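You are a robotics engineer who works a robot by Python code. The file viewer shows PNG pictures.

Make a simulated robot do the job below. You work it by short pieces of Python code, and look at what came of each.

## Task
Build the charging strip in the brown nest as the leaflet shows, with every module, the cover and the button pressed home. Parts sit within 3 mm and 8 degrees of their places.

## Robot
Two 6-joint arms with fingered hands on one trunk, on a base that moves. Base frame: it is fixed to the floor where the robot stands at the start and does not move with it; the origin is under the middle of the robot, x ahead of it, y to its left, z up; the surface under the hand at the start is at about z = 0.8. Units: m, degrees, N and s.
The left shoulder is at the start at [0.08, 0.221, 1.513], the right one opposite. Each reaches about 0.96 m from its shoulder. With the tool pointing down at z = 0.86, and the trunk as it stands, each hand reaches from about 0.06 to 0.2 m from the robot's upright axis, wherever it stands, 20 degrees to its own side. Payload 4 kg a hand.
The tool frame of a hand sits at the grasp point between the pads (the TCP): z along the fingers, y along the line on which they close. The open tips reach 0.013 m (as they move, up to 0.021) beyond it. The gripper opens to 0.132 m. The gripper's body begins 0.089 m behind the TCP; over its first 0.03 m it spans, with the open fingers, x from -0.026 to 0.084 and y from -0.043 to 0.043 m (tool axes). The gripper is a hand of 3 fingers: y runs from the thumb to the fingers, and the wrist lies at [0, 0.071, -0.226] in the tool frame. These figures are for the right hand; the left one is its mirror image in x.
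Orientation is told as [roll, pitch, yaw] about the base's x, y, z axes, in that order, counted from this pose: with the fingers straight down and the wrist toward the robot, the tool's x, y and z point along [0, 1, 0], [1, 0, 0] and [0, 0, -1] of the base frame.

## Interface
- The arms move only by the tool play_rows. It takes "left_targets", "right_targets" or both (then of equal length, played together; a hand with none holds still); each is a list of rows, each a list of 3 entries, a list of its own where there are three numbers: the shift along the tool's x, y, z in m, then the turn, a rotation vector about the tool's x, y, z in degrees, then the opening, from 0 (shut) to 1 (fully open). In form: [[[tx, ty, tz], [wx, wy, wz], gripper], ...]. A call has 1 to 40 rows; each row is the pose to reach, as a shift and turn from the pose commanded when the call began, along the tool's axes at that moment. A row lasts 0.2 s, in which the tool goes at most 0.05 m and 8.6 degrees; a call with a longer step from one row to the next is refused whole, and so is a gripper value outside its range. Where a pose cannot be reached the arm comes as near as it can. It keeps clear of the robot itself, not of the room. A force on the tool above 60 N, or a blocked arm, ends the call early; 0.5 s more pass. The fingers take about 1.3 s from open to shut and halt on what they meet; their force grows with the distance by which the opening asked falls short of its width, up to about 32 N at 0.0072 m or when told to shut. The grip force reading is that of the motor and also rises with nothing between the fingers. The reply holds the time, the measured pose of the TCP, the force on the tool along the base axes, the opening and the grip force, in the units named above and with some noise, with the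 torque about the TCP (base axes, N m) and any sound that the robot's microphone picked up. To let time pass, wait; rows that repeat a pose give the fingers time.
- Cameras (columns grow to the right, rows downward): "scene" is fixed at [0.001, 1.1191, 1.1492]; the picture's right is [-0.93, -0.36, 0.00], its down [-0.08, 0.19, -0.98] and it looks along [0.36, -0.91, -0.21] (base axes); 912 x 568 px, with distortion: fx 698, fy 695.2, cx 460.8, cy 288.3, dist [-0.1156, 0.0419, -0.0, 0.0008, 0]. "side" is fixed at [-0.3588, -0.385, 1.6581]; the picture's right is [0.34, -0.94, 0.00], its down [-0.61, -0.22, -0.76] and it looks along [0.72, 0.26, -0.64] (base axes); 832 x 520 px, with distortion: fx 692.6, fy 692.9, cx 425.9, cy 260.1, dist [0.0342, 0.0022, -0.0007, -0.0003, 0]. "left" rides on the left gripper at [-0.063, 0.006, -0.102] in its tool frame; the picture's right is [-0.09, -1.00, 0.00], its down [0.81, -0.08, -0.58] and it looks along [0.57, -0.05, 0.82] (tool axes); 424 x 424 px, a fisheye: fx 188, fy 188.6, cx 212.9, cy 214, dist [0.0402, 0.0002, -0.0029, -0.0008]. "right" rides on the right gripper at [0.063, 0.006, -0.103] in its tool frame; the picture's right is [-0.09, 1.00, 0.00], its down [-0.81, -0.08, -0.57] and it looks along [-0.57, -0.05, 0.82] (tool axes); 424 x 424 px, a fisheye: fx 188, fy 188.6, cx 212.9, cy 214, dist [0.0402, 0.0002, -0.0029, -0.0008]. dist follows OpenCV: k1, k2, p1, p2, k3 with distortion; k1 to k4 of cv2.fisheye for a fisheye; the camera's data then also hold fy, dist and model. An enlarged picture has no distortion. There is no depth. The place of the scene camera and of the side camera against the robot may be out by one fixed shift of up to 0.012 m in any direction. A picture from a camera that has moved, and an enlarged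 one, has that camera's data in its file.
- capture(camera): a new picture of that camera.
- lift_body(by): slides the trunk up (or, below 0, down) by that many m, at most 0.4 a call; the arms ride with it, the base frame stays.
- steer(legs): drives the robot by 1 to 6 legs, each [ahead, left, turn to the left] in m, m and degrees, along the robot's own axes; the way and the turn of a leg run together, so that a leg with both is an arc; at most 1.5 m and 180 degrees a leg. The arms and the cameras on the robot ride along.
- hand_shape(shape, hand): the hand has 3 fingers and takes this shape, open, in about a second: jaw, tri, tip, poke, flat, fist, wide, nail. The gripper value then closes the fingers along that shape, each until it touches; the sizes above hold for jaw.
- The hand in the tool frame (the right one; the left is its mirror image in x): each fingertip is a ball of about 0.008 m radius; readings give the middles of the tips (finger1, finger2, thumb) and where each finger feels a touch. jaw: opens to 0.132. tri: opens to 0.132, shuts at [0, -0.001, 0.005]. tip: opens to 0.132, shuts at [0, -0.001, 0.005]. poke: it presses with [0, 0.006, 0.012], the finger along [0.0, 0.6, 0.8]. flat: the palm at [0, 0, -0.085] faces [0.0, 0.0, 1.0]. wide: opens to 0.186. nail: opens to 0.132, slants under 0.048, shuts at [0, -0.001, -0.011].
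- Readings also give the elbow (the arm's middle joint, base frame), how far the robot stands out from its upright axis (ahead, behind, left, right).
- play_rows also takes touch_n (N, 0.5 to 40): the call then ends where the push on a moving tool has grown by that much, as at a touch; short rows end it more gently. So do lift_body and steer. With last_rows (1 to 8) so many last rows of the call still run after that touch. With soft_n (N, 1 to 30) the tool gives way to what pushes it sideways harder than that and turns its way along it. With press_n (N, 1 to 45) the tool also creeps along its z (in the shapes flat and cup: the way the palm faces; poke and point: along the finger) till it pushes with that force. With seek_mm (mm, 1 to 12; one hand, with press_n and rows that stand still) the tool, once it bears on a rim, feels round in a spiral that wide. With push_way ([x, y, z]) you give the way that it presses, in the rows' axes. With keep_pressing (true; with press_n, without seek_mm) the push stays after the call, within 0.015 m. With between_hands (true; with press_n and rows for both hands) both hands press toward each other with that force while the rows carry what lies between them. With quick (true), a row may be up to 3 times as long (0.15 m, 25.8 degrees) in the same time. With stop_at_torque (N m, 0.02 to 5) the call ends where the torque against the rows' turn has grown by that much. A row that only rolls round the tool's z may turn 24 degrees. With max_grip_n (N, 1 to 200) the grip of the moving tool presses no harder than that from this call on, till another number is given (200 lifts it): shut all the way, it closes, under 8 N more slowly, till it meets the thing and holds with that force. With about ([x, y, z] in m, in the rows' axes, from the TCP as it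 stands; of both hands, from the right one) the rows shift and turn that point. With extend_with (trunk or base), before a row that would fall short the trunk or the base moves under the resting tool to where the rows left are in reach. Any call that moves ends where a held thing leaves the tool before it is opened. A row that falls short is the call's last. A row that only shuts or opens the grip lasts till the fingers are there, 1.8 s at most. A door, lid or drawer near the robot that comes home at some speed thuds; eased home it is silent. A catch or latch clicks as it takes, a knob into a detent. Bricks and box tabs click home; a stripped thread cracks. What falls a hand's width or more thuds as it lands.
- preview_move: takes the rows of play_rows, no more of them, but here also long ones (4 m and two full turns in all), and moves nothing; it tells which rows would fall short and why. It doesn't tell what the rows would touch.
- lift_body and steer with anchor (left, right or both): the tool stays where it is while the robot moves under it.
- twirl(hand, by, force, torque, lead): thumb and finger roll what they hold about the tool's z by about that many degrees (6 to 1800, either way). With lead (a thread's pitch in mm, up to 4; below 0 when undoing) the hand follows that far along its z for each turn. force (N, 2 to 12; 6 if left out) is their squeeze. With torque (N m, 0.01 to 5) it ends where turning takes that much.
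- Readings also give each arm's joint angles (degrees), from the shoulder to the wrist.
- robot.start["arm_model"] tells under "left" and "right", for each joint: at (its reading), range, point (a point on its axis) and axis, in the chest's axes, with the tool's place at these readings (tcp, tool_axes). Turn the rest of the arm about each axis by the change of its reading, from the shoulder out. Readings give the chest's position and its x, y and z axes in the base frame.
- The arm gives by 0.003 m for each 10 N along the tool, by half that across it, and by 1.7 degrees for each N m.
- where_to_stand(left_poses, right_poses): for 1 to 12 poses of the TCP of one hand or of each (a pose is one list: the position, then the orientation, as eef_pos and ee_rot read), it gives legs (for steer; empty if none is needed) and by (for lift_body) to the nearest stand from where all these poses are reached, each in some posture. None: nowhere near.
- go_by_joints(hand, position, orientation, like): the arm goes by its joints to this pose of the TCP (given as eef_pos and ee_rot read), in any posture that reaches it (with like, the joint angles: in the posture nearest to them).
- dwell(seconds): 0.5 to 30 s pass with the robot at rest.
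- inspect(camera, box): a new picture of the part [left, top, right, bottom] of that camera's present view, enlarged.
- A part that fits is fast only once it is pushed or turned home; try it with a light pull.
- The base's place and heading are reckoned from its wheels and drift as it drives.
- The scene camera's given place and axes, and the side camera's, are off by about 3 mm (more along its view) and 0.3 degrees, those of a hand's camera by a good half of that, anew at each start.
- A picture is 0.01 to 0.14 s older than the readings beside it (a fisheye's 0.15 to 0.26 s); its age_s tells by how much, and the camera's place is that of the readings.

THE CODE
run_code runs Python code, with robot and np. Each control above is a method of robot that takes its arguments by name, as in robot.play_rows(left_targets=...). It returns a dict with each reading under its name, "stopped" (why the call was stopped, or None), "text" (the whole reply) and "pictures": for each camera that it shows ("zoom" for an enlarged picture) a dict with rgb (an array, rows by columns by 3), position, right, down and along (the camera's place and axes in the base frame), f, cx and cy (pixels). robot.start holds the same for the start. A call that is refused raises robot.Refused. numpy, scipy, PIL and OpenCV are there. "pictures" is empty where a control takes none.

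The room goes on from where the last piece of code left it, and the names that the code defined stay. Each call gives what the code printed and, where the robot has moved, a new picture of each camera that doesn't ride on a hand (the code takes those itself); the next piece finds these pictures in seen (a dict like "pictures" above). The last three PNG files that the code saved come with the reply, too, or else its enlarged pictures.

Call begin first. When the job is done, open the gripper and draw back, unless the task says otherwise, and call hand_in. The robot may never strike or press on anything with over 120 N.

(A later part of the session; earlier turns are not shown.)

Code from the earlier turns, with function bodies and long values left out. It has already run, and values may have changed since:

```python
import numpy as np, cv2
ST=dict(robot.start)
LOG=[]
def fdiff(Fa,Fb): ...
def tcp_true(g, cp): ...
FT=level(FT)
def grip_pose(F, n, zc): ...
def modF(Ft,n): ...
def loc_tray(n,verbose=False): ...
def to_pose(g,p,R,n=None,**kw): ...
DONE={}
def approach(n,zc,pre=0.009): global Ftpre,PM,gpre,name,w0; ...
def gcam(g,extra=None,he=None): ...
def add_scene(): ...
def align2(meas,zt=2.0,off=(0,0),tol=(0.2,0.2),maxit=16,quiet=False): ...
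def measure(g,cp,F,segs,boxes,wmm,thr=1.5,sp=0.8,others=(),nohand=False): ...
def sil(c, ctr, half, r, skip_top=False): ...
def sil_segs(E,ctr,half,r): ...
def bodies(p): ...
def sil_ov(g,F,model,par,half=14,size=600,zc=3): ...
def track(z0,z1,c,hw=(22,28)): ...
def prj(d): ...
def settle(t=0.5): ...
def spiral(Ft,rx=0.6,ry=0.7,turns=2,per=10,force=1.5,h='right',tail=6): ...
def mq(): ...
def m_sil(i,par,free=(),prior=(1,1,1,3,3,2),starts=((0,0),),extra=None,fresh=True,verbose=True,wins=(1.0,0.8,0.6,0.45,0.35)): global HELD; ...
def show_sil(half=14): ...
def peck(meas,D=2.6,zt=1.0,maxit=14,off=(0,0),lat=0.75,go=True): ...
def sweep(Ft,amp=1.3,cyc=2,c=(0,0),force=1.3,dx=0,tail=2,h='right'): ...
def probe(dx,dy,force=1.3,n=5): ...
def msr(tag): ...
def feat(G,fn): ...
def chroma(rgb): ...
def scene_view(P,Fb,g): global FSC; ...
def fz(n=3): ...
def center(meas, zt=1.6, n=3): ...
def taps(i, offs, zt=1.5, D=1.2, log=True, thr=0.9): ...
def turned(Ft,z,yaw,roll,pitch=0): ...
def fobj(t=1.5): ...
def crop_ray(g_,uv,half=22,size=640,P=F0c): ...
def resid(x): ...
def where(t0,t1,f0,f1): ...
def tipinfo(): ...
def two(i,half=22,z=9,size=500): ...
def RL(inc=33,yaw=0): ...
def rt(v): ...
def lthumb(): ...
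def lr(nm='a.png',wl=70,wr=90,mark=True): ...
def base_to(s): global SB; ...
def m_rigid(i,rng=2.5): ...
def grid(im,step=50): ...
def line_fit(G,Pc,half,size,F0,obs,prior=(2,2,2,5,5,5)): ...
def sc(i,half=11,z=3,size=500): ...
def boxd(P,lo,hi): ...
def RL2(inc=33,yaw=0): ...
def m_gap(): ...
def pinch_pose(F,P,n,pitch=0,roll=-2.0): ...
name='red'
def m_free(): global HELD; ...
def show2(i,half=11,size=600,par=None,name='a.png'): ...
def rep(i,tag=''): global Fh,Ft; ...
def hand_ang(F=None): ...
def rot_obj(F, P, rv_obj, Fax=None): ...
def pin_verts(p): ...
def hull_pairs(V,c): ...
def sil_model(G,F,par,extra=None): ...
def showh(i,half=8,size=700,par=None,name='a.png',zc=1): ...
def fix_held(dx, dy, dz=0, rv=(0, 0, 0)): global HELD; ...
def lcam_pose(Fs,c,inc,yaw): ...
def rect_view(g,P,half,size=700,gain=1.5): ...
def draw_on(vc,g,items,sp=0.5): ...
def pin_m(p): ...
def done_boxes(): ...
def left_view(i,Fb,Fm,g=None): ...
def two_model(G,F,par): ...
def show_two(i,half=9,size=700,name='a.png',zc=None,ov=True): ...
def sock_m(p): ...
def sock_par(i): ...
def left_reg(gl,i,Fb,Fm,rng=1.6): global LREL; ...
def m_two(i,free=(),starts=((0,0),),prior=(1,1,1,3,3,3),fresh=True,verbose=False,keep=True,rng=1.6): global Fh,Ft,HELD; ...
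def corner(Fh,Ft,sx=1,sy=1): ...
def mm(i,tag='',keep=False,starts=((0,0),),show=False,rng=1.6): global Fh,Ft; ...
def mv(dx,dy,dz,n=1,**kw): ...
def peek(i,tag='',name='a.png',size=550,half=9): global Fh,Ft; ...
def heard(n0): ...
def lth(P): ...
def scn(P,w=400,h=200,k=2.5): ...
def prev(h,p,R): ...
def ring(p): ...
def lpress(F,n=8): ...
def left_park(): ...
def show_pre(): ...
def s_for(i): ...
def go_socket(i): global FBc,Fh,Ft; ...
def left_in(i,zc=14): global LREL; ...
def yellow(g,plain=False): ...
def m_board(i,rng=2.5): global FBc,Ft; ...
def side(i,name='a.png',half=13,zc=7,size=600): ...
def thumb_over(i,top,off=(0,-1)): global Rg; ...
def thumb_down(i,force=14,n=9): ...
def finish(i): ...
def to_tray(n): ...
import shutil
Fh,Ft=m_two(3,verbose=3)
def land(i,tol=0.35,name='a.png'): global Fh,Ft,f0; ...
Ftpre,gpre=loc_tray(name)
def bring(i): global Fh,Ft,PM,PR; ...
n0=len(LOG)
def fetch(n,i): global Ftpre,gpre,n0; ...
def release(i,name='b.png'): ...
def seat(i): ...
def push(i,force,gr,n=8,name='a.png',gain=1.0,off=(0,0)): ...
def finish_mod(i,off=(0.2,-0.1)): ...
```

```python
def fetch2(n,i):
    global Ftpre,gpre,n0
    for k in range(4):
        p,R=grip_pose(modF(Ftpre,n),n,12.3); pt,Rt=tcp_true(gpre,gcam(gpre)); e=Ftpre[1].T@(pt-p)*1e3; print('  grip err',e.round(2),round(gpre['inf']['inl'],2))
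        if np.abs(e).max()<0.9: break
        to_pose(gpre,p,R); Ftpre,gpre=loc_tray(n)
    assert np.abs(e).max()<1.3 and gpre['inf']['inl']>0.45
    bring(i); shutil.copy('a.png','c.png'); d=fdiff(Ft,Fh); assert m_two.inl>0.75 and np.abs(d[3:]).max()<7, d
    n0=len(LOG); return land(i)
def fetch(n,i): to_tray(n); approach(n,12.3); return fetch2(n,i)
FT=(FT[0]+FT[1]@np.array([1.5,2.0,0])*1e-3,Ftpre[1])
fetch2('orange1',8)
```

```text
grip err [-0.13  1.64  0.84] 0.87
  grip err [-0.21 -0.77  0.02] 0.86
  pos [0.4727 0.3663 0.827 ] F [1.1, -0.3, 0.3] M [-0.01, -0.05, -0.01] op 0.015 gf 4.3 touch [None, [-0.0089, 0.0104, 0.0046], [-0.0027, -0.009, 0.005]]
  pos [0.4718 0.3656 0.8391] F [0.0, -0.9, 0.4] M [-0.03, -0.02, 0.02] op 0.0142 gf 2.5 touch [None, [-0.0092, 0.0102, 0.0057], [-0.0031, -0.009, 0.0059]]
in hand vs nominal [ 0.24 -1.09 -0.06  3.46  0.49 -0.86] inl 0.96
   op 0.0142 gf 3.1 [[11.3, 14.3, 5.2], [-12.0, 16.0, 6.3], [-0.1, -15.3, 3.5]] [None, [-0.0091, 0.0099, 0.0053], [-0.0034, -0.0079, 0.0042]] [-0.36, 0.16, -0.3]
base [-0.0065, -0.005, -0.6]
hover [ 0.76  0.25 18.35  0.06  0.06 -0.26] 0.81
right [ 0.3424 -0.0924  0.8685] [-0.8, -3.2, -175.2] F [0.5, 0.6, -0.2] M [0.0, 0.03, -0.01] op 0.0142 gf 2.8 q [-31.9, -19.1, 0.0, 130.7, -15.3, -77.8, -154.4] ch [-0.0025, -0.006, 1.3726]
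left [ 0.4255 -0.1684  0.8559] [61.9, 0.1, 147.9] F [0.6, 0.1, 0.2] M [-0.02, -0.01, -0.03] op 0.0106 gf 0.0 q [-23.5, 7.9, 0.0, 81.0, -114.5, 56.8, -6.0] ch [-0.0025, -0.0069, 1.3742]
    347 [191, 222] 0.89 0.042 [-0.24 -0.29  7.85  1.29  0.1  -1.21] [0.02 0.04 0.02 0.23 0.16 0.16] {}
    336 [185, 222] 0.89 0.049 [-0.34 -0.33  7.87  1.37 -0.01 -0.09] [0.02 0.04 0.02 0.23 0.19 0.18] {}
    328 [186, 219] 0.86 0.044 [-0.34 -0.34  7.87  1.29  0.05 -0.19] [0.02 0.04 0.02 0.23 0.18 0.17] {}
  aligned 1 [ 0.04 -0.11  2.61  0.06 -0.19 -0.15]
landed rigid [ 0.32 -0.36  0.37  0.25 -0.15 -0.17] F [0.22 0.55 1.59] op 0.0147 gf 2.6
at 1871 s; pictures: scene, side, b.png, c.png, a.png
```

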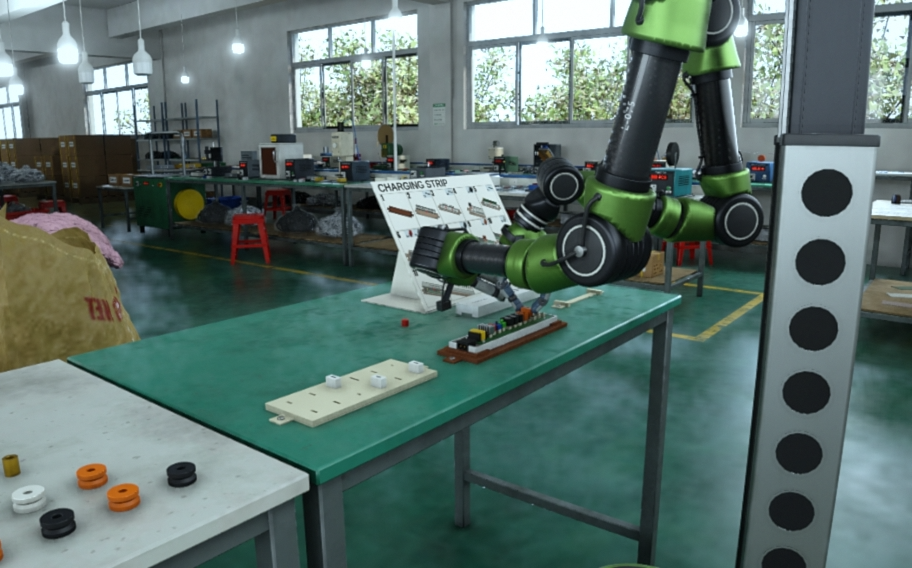

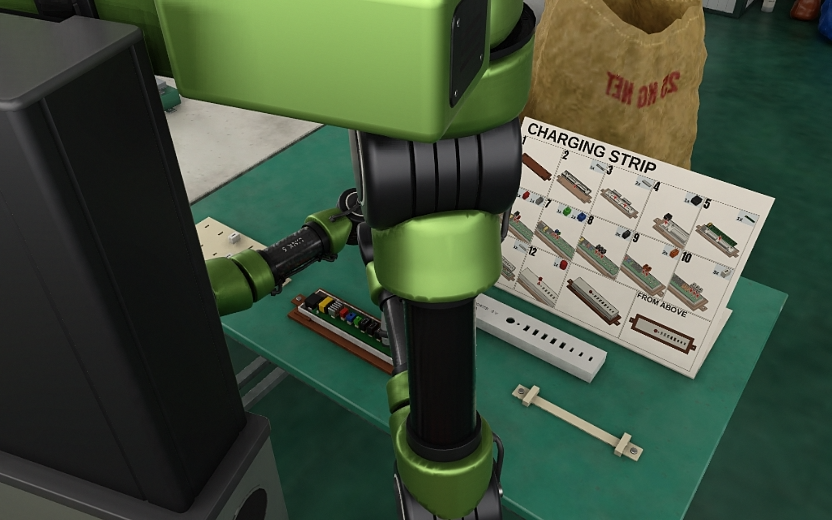

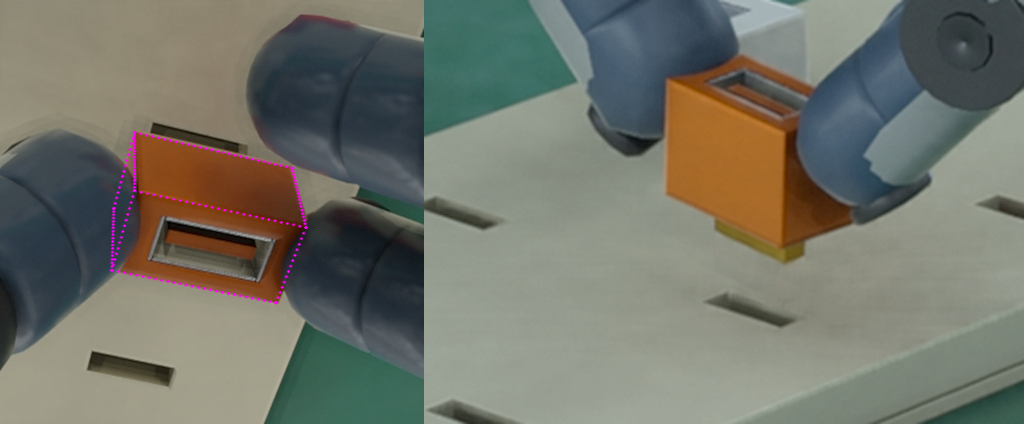

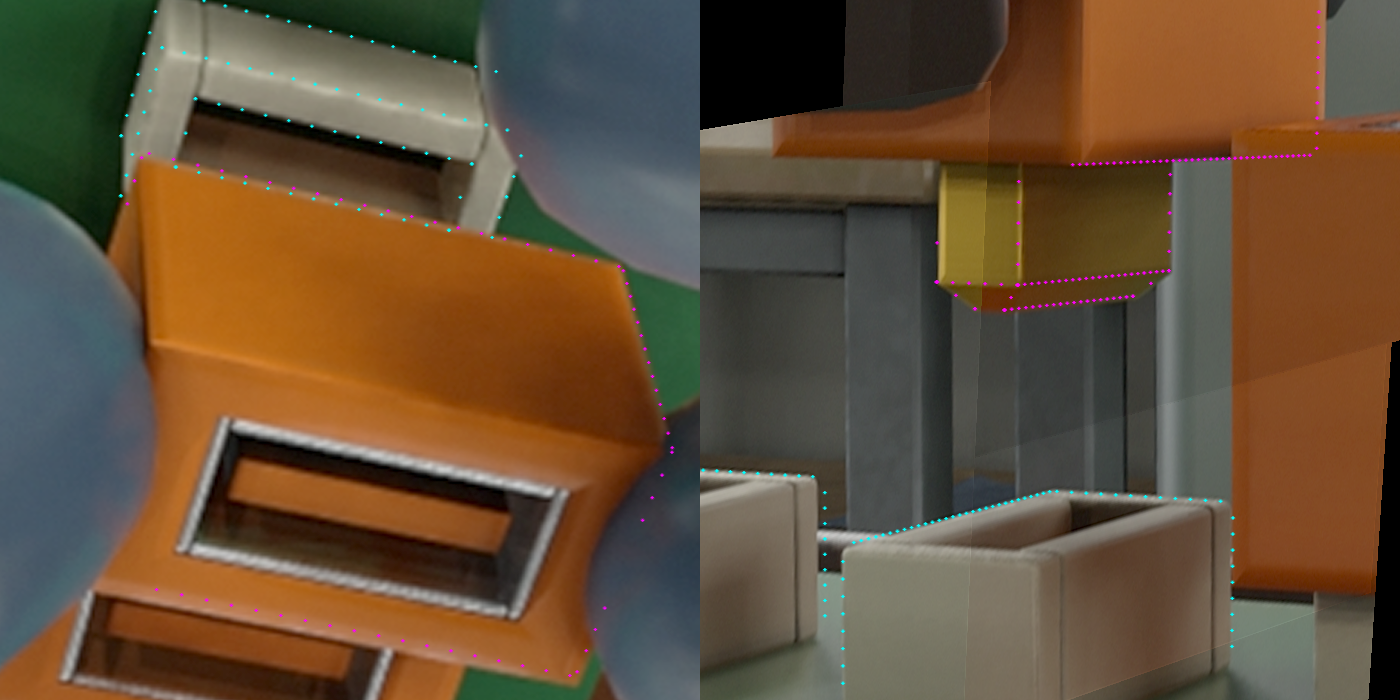

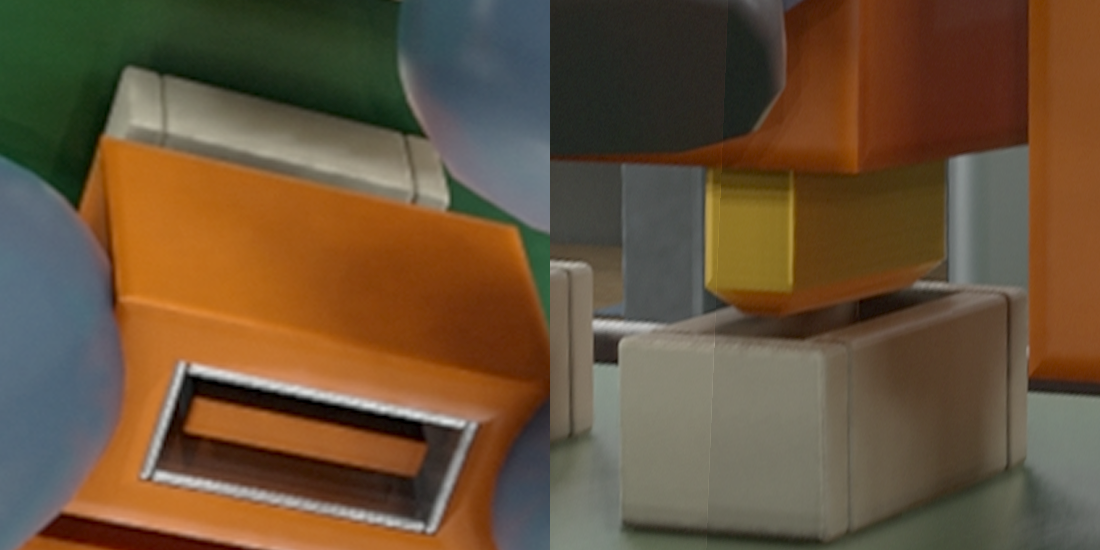

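```python
finish_mod(8,off=(0.1,0))
```

```text
7N rigid [-0.97  0.87 -3.51  0.36 -0.01 -0.16] F [-0.11  0.41  6.31] op 0.0145 gf 8.3
8.5N rigid [ 0.37  0.59 -4.48  0.26  0.01 -0.16] F [0.05 1.03 7.19] op 0.0148 gf 9.2
open rigid [ 0.06  0.56 -3.01  0.16 -0.19 -0.17] F [-0.1   0.01  0.01] op 0.0245 gf 0.1
[]
thumb at [-0.  -6.5 29.3] inl 0.78 [ -52.  -22.    0.  131.  -37.  -91. -119.]
STOPPED: stopped in row 6 (right hand): the force on the tool changed by as much as was asked; the commanded pose now lies on the row's line, as far along as the tool go
  >> heard: snap
sank 4.6 F [-2.5, -2.1, 12.6] ['snap']
['snap']
at 1899 s; pictures: scene, side, c.png, a.png, b.png
```

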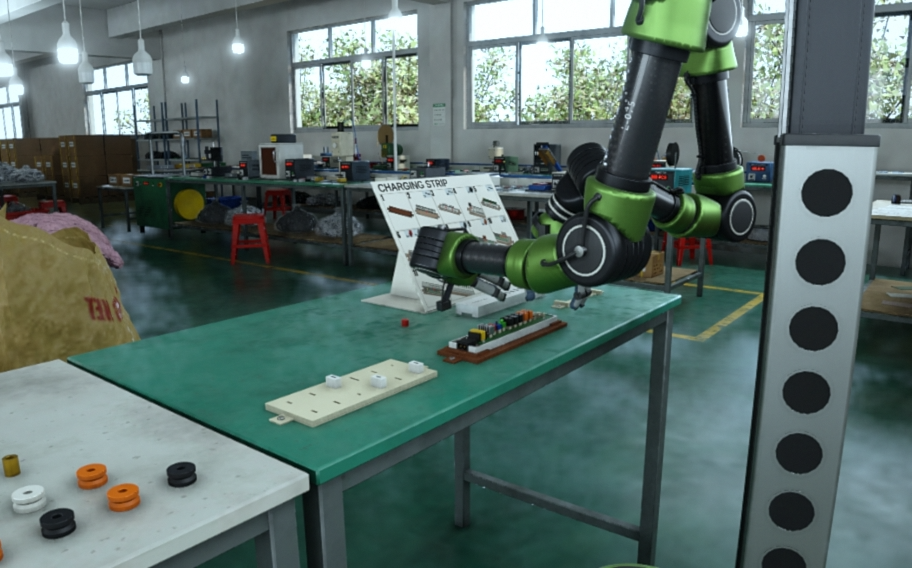

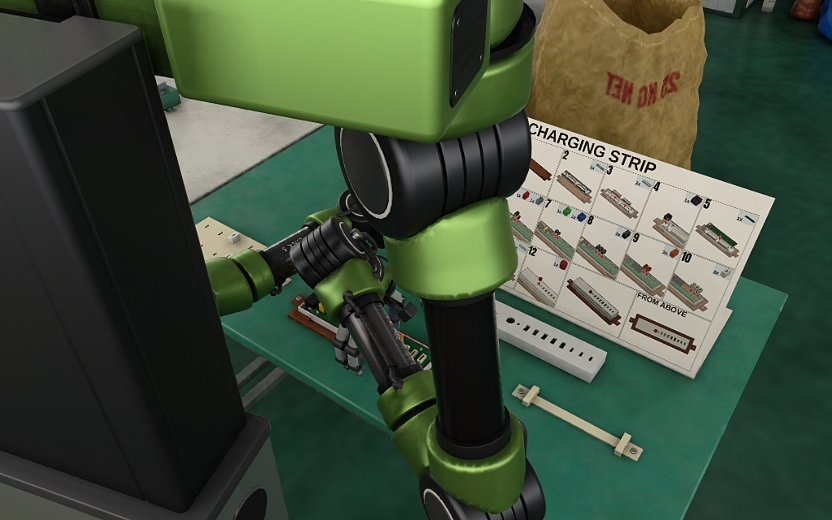

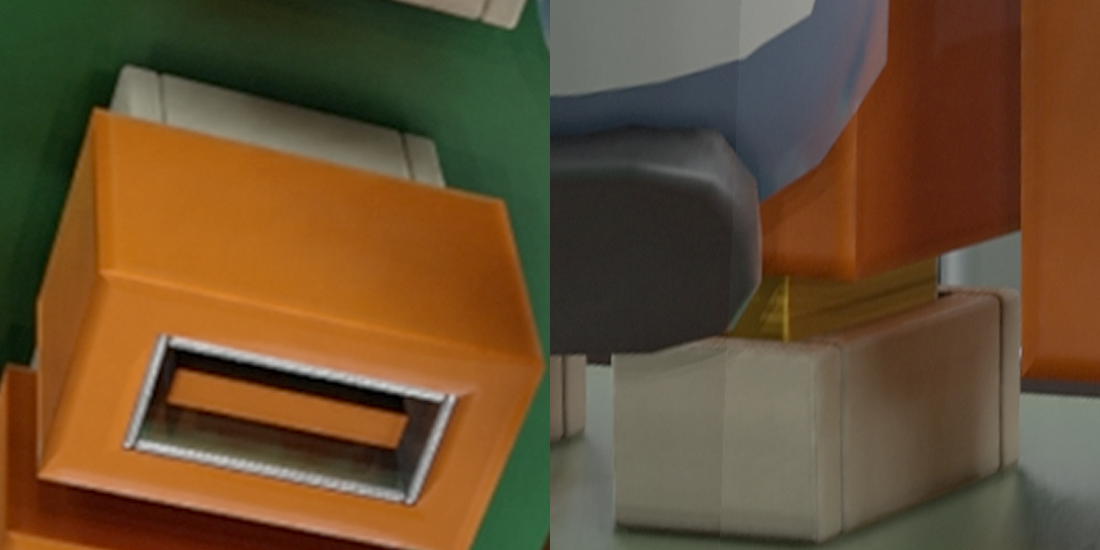

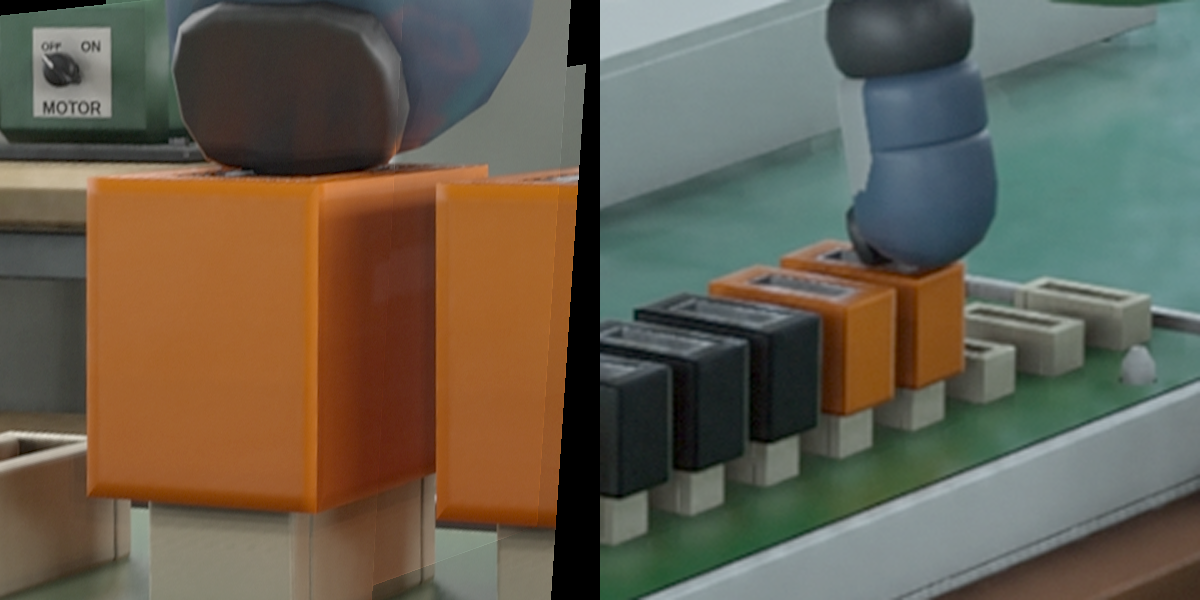

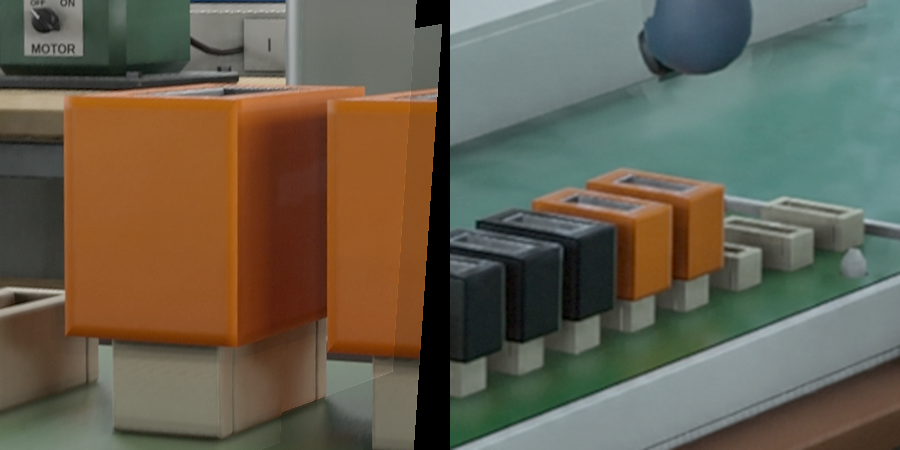

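```python
fetch('white2',9)
```

```text
base [0.0366, 0.1239, -0.4]
tray [-1.   0.4  0.2 -0.  -0.  -0. ] 0.6
tcp err (obj axes) [-0.58  0.33  0.49] 0.62
right [0.4266 0.2126 0.8279] [0.0, 0.1, -176.0] F [0.4, 0.6, 0.0] M [0.02, -0.03, 0.0] op 0.0268 gf 0.0 q [-52.3, 1.1, 0.0, 104.4, -29.3, -77.6, -132.9] ch [0.0398, 0.1262, 1.3731]
  grip err [-0.58  0.33  0.49] 0.62
  pos [0.4266 0.2126 0.8279] F [-0.8, 0.5, 0.6] M [0.02, 0.01, 0.0] op 0.0146 gf 4.3 touch [None, [-0.0079, 0.0099, 0.0042], [-0.0029, -0.0094, 0.0045]]
  pos [0.4277 0.213  0.8399] F [0.4, 0.5, 0.6] M [-0.01, 0.0, 0.01] op 0.0146 gf 4.1 touch [None, [-0.0084, 0.0098, 0.0058], [-0.0033, -0.0085, 0.0045]]
in hand vs nominal [ 0.52 -0.04  0.56 -0.12 -1.5  -1.55] inl 0.86
   op 0.0146 gf 3.5 [[10.8, 11.5, 4.0], [-11.6, 14.9, 5.4], [0.2, -15.9, 3.2]] [None, [-0.0086, 0.0091, 0.0057], [-0.0027, -0.009, 0.0041]] [-0.07, 0.09, 0.27]
base [-0.0007, -0.0127, -0.5]
hover [ 1.5   1.65 19.47  0.15 -0.12 -0.05] 0.9
right [ 0.3384 -0.1088  0.8691] [-0.9, 1.3, -174.5] F [0.0, 0.4, 0.4] M [0.0, 0.02, -0.04] op 0.0146 gf 4.2 q [-31.8, -23.8, 0.0, 133.3, -16.9, -71.6, -154.0] ch [-0.0006, -0.0106, 1.3741]
left [ 0.4217 -0.1846  0.8552] [61.8, 0.2, 148.0] F [-0.7, -0.8, 0.1] M [0.01, 0.0, 0.03] op 0.0106 gf 0.1 q [-25.2, 7.6, 0.0, 81.3, -115.2, 55.1, -5.0] ch [-0.0002, -0.0116, 1.3735]
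    236 [122, 148] 0.92 0.037 [-0.13 -0.54  6.75  0.78  0.6  -0.18] [0.03 0.09 0.02 0.29 0.37 0.26] {}
    234 [123, 147] 0.92 0.039 [-0.13 -0.54  6.75  0.77  0.61 -0.16] [0.04 0.09 0.02 0.29 0.37 0.26] {}
    233 [122, 147] 0.92 0.04 [-0.13 -0.55  6.75  0.78  0.6  -0.15] [0.04 0.09 0.02 0.29 0.37 0.26] {}
  aligned 2 [-0.23 -0.34  1.35 -0.15  0.09  0.37]
landed rigid [ 0.05  0.05 -0.31 -0.26  0.04  0.37] F [-0.08  0.14  2.45] op 0.0147 gf 3.9
at 1954 s; pictures: scene, side, b.png, c.png, a.png
```

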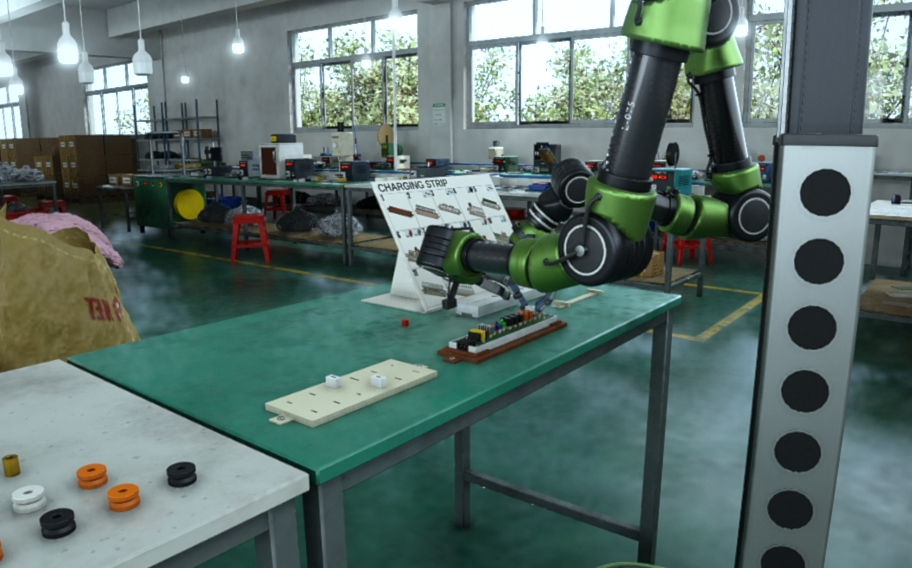

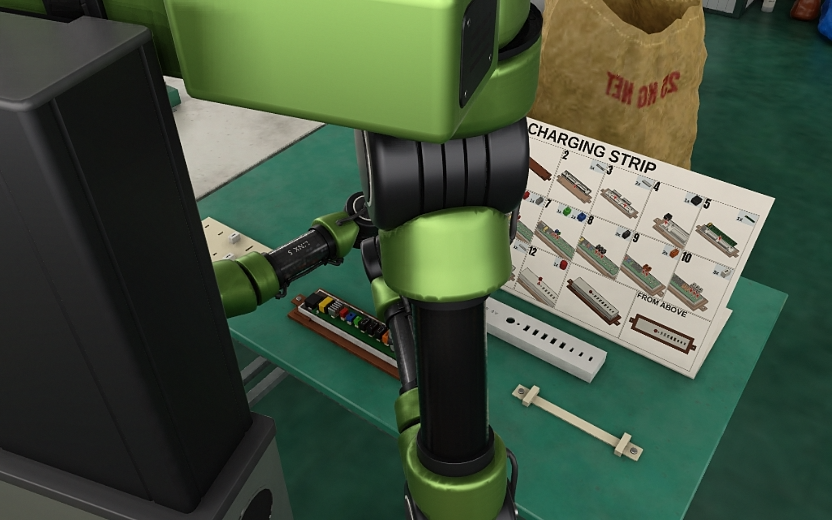

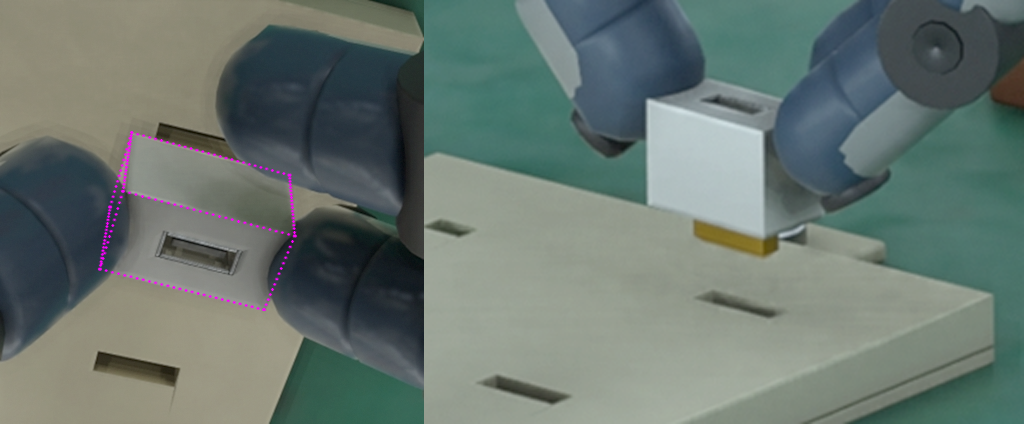

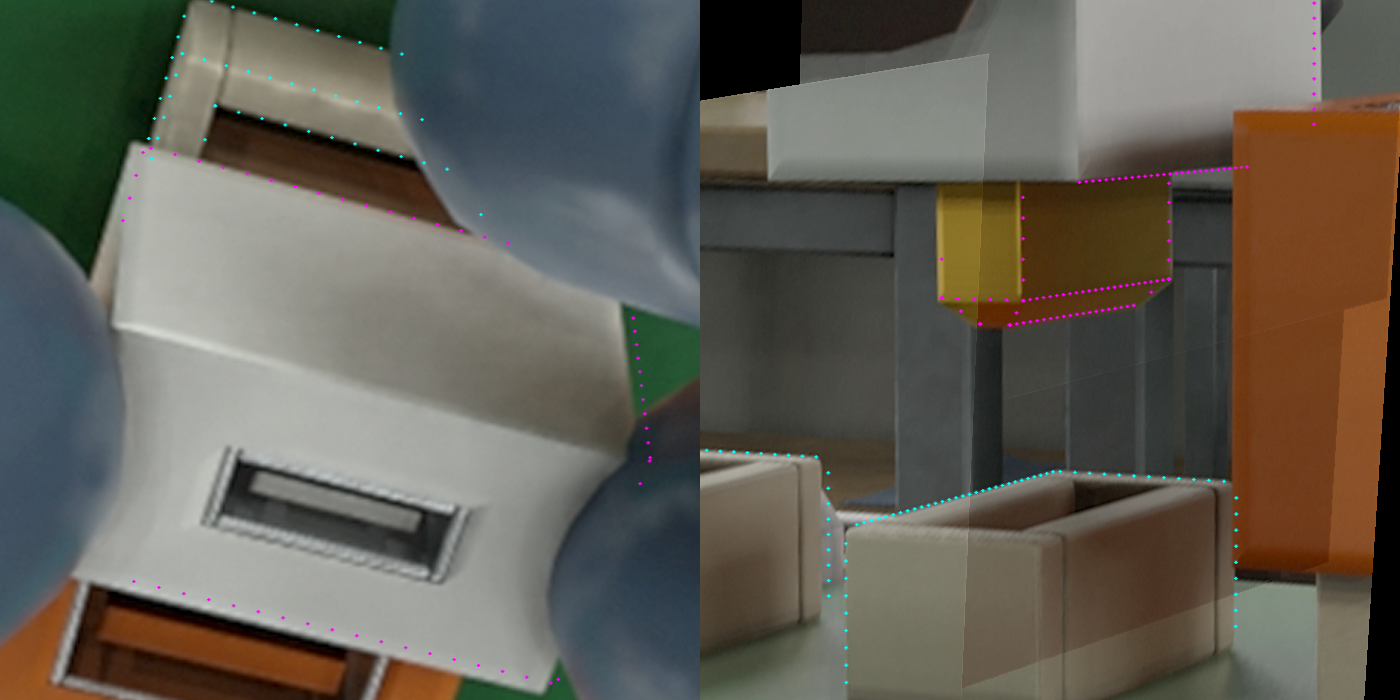

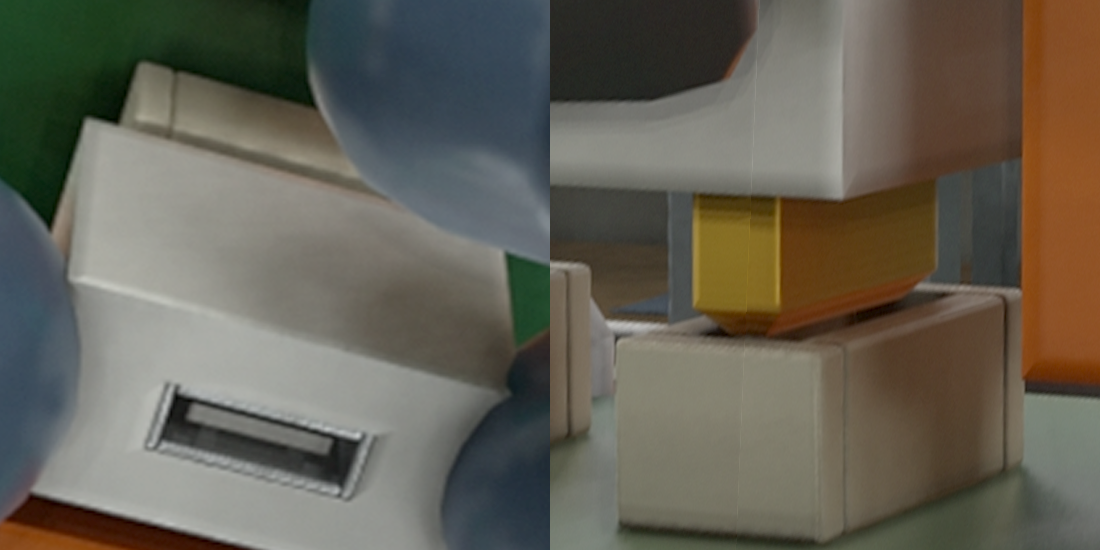

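```python
import inspect as _i
fix_held(0,0.6)
Fh,Ft=m_rigid(9); print(fdiff(Ft,Fh).round(2), name)
finish_mod(9,off=(0.2,-0.1)); print(DONE)
```

```text
[-0.03  0.66 -0.47 -0.27  0.11  0.37] white2
7N rigid [-0.73  0.28 -2.46 -0.07  0.28  0.41] F [0.34 0.41 6.61] op 0.0132 gf 8.4
8.5N rigid [-0.03  0.11 -4.18 -0.09  0.21  0.41] F [0.32 0.64 8.13] op 0.0141 gf 9.3
open rigid [ 0.03 -0.64 -3.64 -0.18 -0.03  0.43] F [-0.   -0.03 -0.09] op 0.0263 gf 0.1
[]
thumb at [-0.1 -5.9 29.8] inl 0.85 [ -51.  -24.    0.  132.  -36.  -90. -119.]
STOPPED: stopped in row 6 (right hand): the force on the tool changed by as much as was asked; the commanded pose now lies on the row's line, as far along as the tool go
  >> heard: snap
sank 2.3 F [-2.4, -0.7, 14.8] ['snap']
['snap']
{0: 'sink', 1: 'red', 2: 'blue', 3: 'green', 4: 'black2', 5: 'black0', 6: 'black1', 7: 'orange0', 8: 'orange1', 9: 'white2'}
at 1982 s; pictures: scene, side, c.png, a.png, b.png
```

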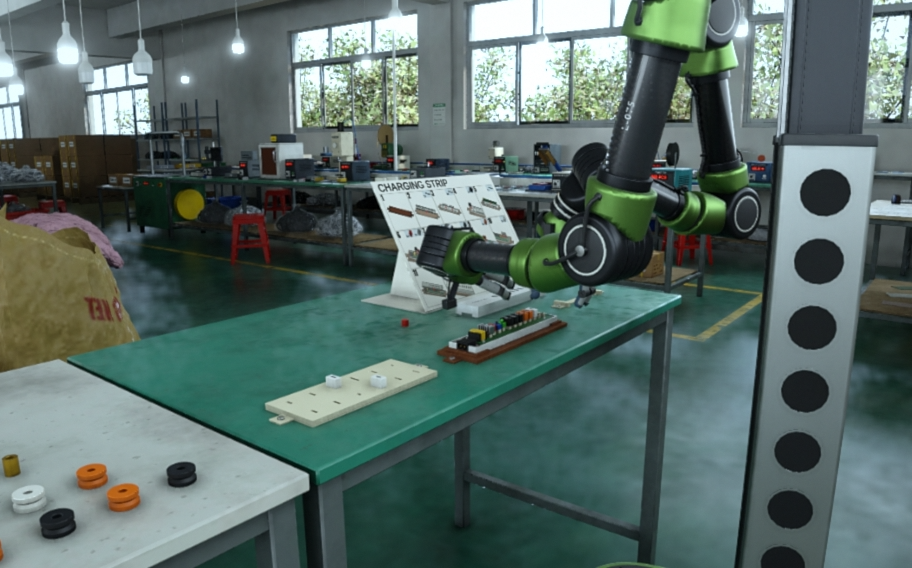

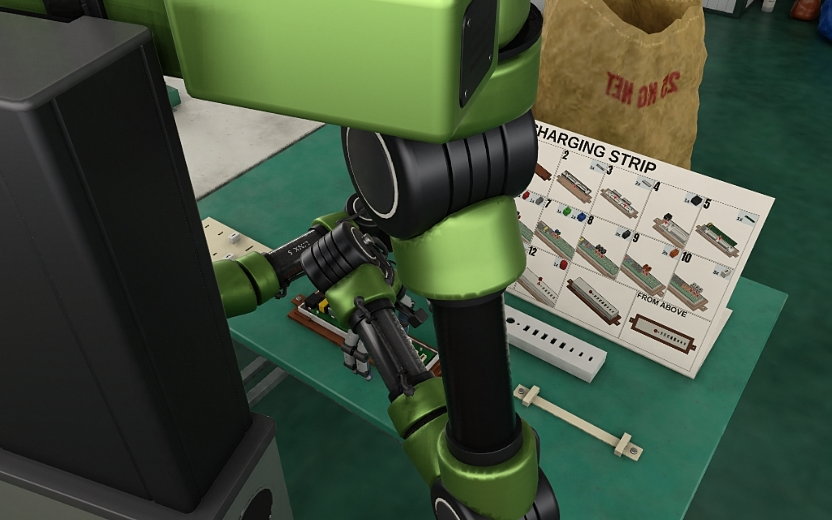

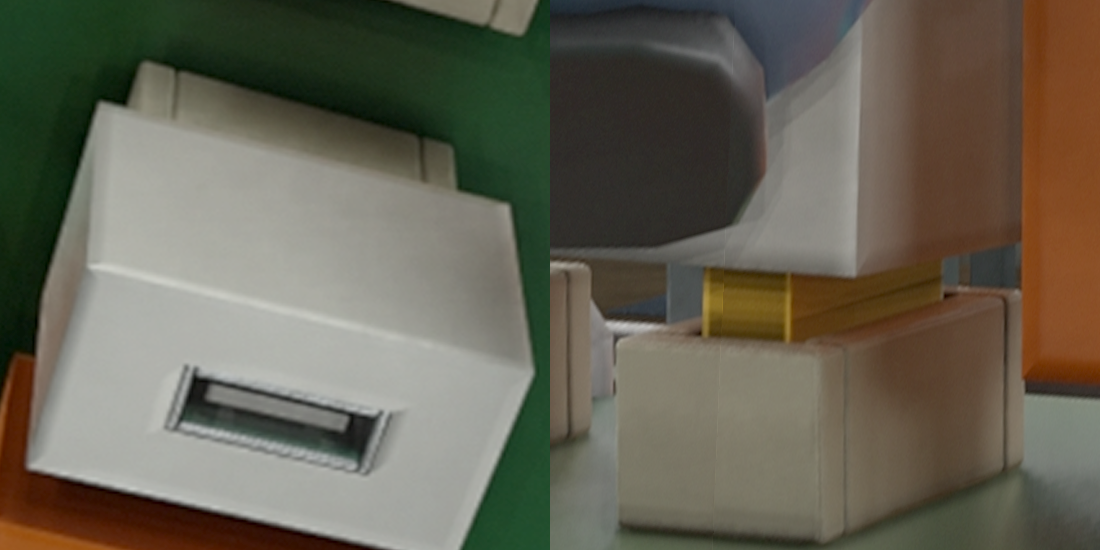

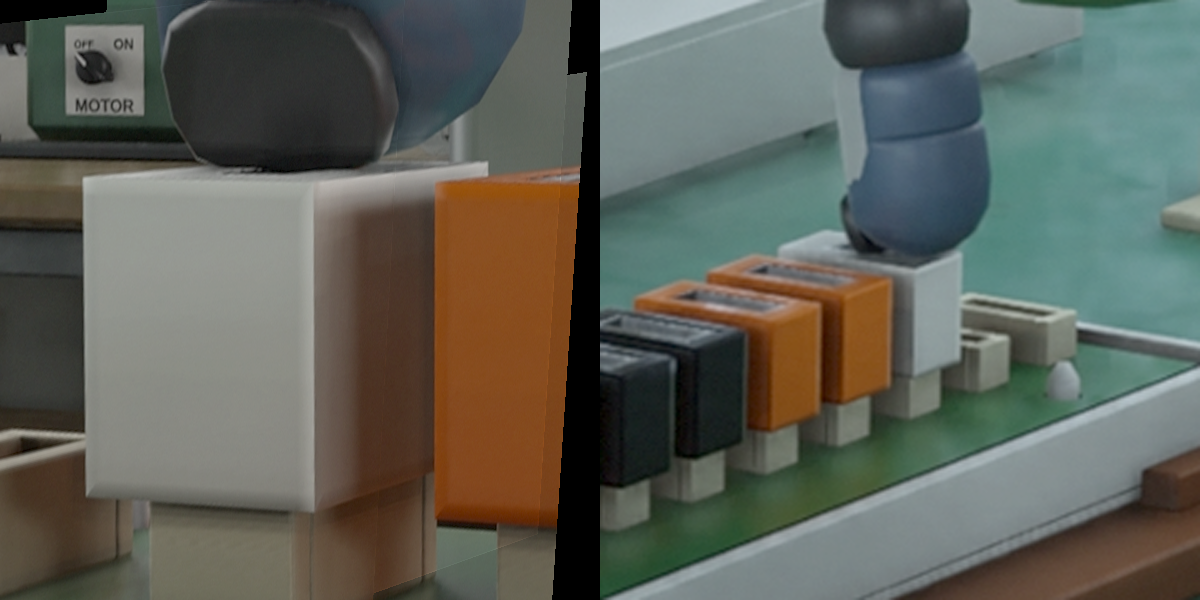

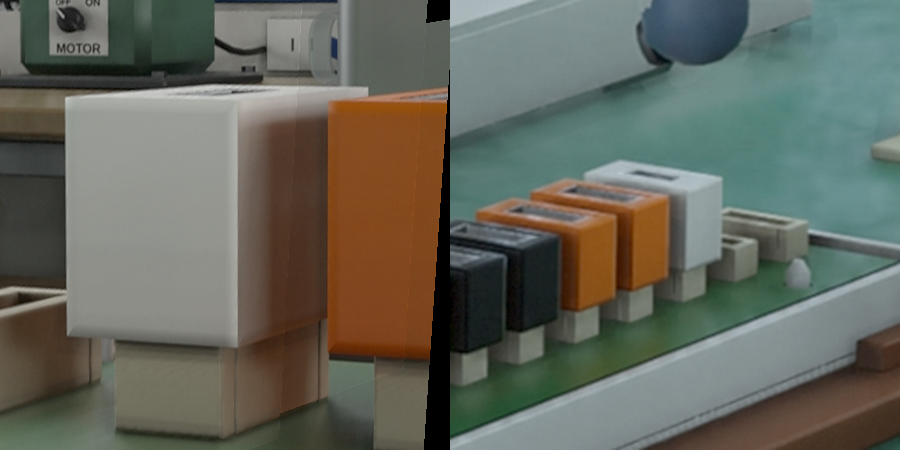

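```python
print(fetch('white1',10))
```

```text
base [0.0332, 0.1252, -0.4]
tray [-0.2 -1.  -0.   0.  -0.2  0.1] 0.84
tcp err (obj axes) [ 0.21 -0.15 -0.21] 0.8
right [0.4486 0.289  0.8272] [-0.2, -0.2, -176.2] F [-0.8, -0.6, 0.0] M [0.0, 0.03, 0.01] op 0.027 gf 0.1 q [-55.2, 12.4, 0.0, 90.4, -30.7, -76.9, -128.7] ch [0.0348, 0.1305, 1.3741]
  grip err [ 0.21 -0.15 -0.21] 0.8
  pos [0.4488 0.289  0.8274] F [0.5, 0.3, 0.8] M [0.03, 0.0, 0.01] op 0.015 gf 4.3 touch [None, [-0.0088, 0.0101, 0.0053], [-0.0032, -0.0091, 0.0039]]
  pos [0.4487 0.2889 0.8389] F [0.0, -0.7, -0.1] M [0.0, 0.03, 0.01] op 0.0143 gf 4.0 touch [None, [-0.0088, 0.0105, 0.0046], [-0.0024, -0.0096, 0.0036]]
in hand vs nominal [ 0.19 -1.03  0.05 -0.1   0.39  0.47] inl 0.98
   op 0.0143 gf 4.0 [[12.8, 13.5, 3.9], [-11.6, 15.4, 5.3], [0.0, -15.1, 3.9]] [None, [-0.0103, 0.0101, 0.0051], [-0.0031, -0.0089, 0.004]] [0.25, 0.15, 0.11]
base [-0.0069, -0.0223, -0.7]
hover [ 0.86  1.1  18.14 -0.03 -0.05  0.  ] 0.8
right [ 0.3315 -0.1242  0.8673] [0.3, 0.0, -176.8] F [-0.2, -0.4, 0.1] M [0.01, -0.03, 0.03] op 0.0143 gf 4.1 q [-31.3, -23.9, 0.0, 133.5, -18.3, -73.8, -153.0] ch [-0.0037, -0.0183, 1.3732]
left [ 0.4165 -0.2005  0.8562] [61.7, -0.3, 148.0] F [1.0, 0.0, -0.4] M [-0.03, 0.03, 0.02] op 0.0106 gf 0.1 q [-26.6, 7.8, 0.0, 81.3, -116.1, 54.2, -3.7] ch [-0.0021, -0.0186, 1.3733]
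    228 [143, 149] 0.83 0.044 [ 0.65  0.13  7.63  3.91 -2.2  -1.14] [0.04 0.05 0.02 0.25 0.29 0.41] {}
    227 [143, 149] 0.83 0.044 [ 0.65  0.13  7.63  3.91 -2.2  -1.13] [0.04 0.05 0.02 0.25 0.29 0.41] {}
    225 [143, 148] 0.82 0.044 [ 0.63  0.12  7.62  3.87 -2.15 -1.05] [0.04 0.05 0.02 0.26 0.3  0.41] {}
  aligned 2 [ 0.17  0.29  1.23 -0.08  0.07  0.12]
landed rigid [-0.   -0.29 -0.11 -0.04  0.08  0.07] F [0.19 0.4  1.76] op 0.0144 gf 3.9
[-0.0011 -0.2889 -0.1136 -0.0445  0.0766  0.0736]
at 2038 s; pictures: scene, side, b.png, c.png, a.png
```

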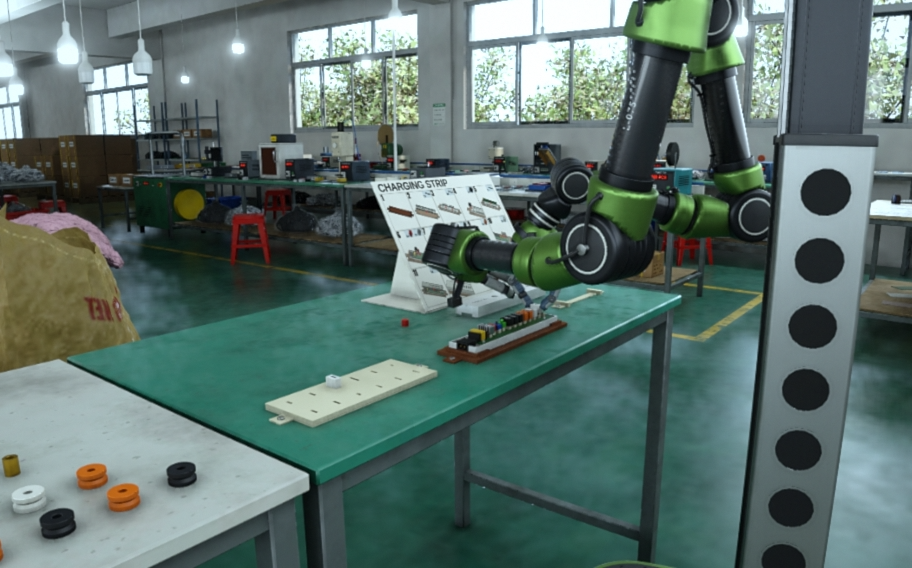

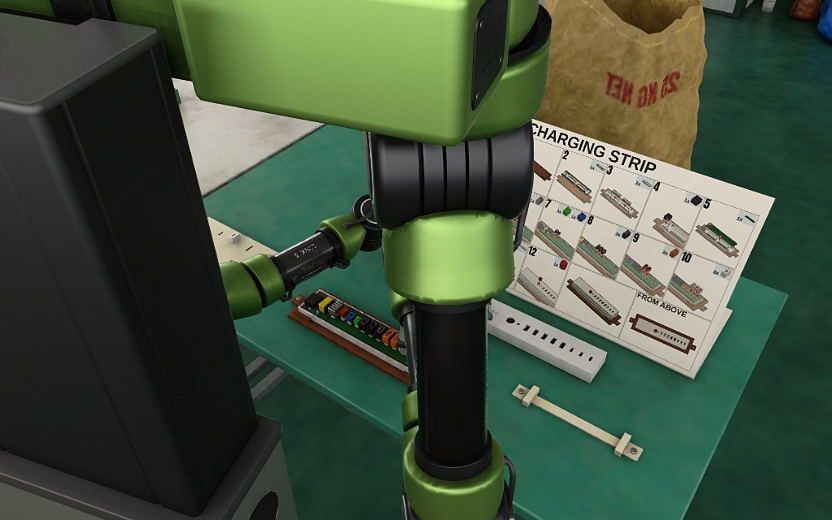

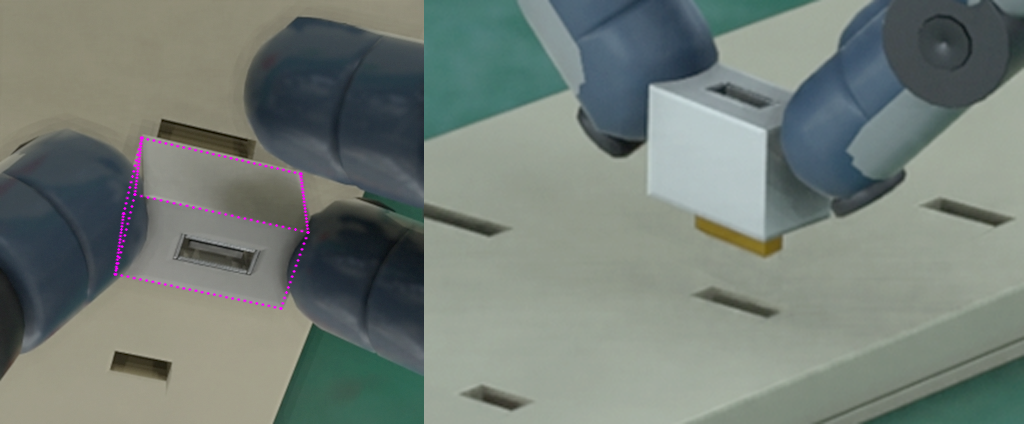

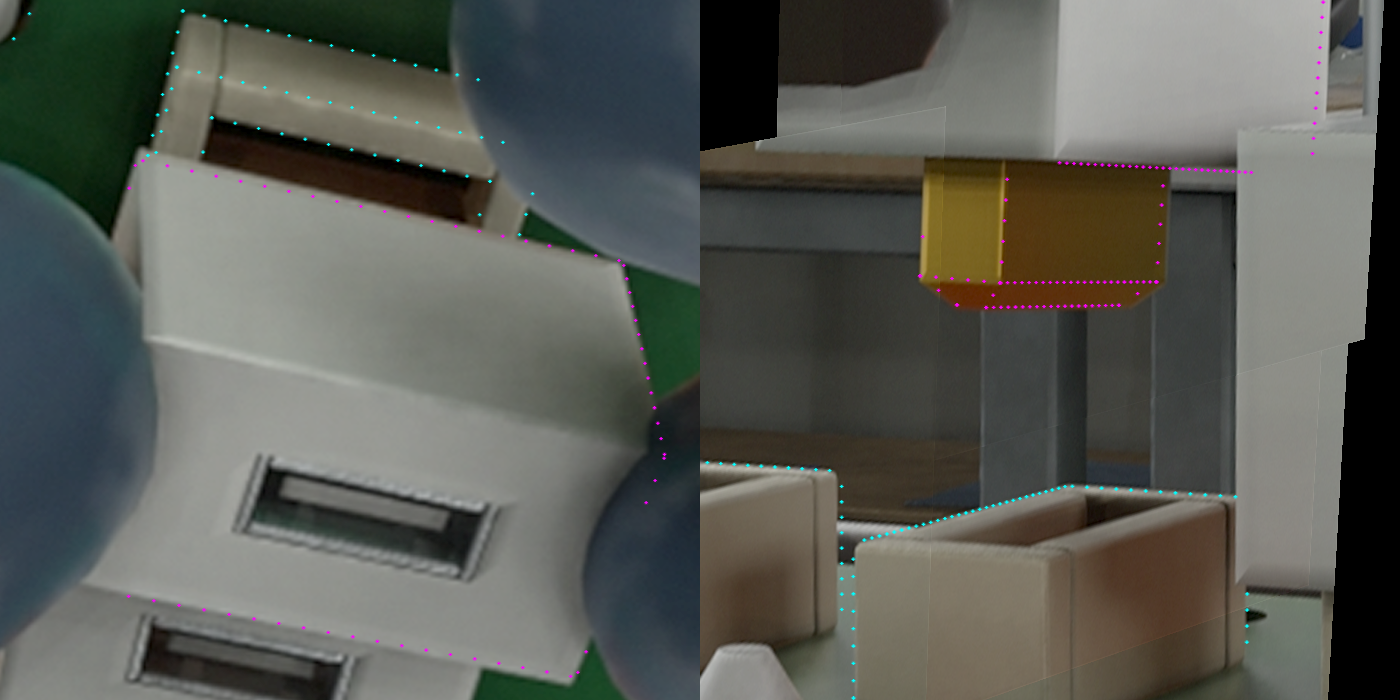

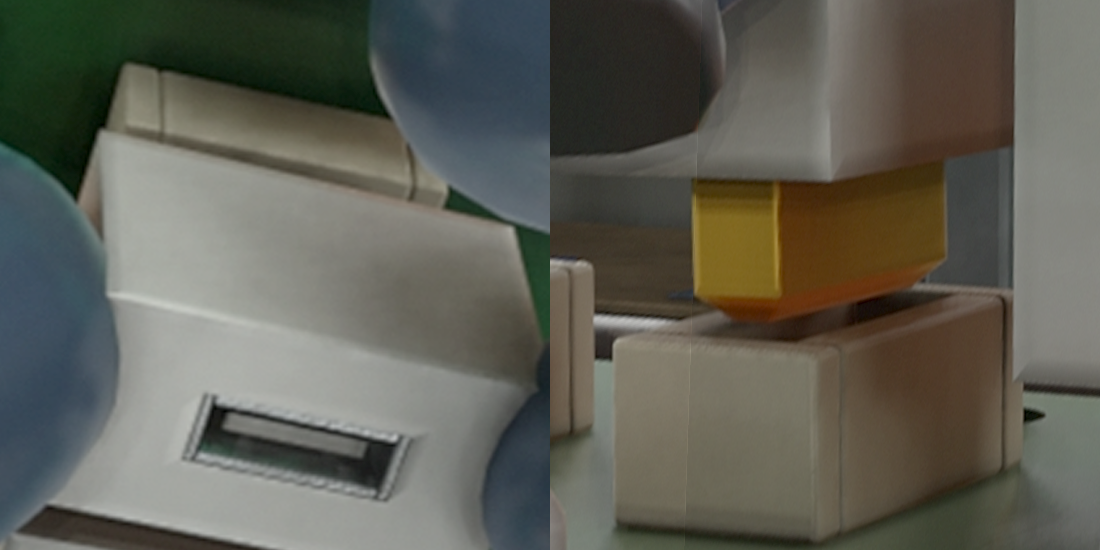

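```python
fix_held(0,-0.3)
Fh,Ft=m_rigid(10); print(fdiff(Ft,Fh).round(2), name)
finish_mod(10,off=(0.1,-0.1)); print(DONE)
```

```text
weak board fit 0.64
[ 0.01 -0.53 -0.08 -0.04  0.07  0.07] white1
7N rigid [ 0.32  0.63 -3.36 -0.07  0.01  0.14] F [ 0.6  -0.62  5.9 ] op 0.0142 gf 8.1
8.5N rigid [ 0.17  0.4  -4.09  0.01  0.04  0.17] F [0.74 0.55 6.93] op 0.0137 gf 8.7
open rigid [ 0.46 -0.51 -4.02  0.07 -0.1   0.13] F [ 0.13 -0.24  0.19] op 0.0268 gf 0.1
[]
thumb at [-0.9 -5.9 28.3] inl 0.76 [ -51.  -26.    0.  134.  -37.  -89. -119.]
STOPPED: stopped in row 6 (right hand): the force on the tool changed by as much as was asked; the commanded pose now lies on the row's line, as far along as the tool go
  >> heard: snap
sank 5.8 F [-2.6, -1.8, 14.9] ['snap']
['snap']
{0: 'sink', 1: 'red', 2: 'blue', 3: 'green', 4: 'black2', 5: 'black0', 6: 'black1', 7: 'orange0', 8: 'orange1', 9: 'white2', 10: 'white1'}
at 2067 s; pictures: scene, side, c.png, a.png, b.png
```

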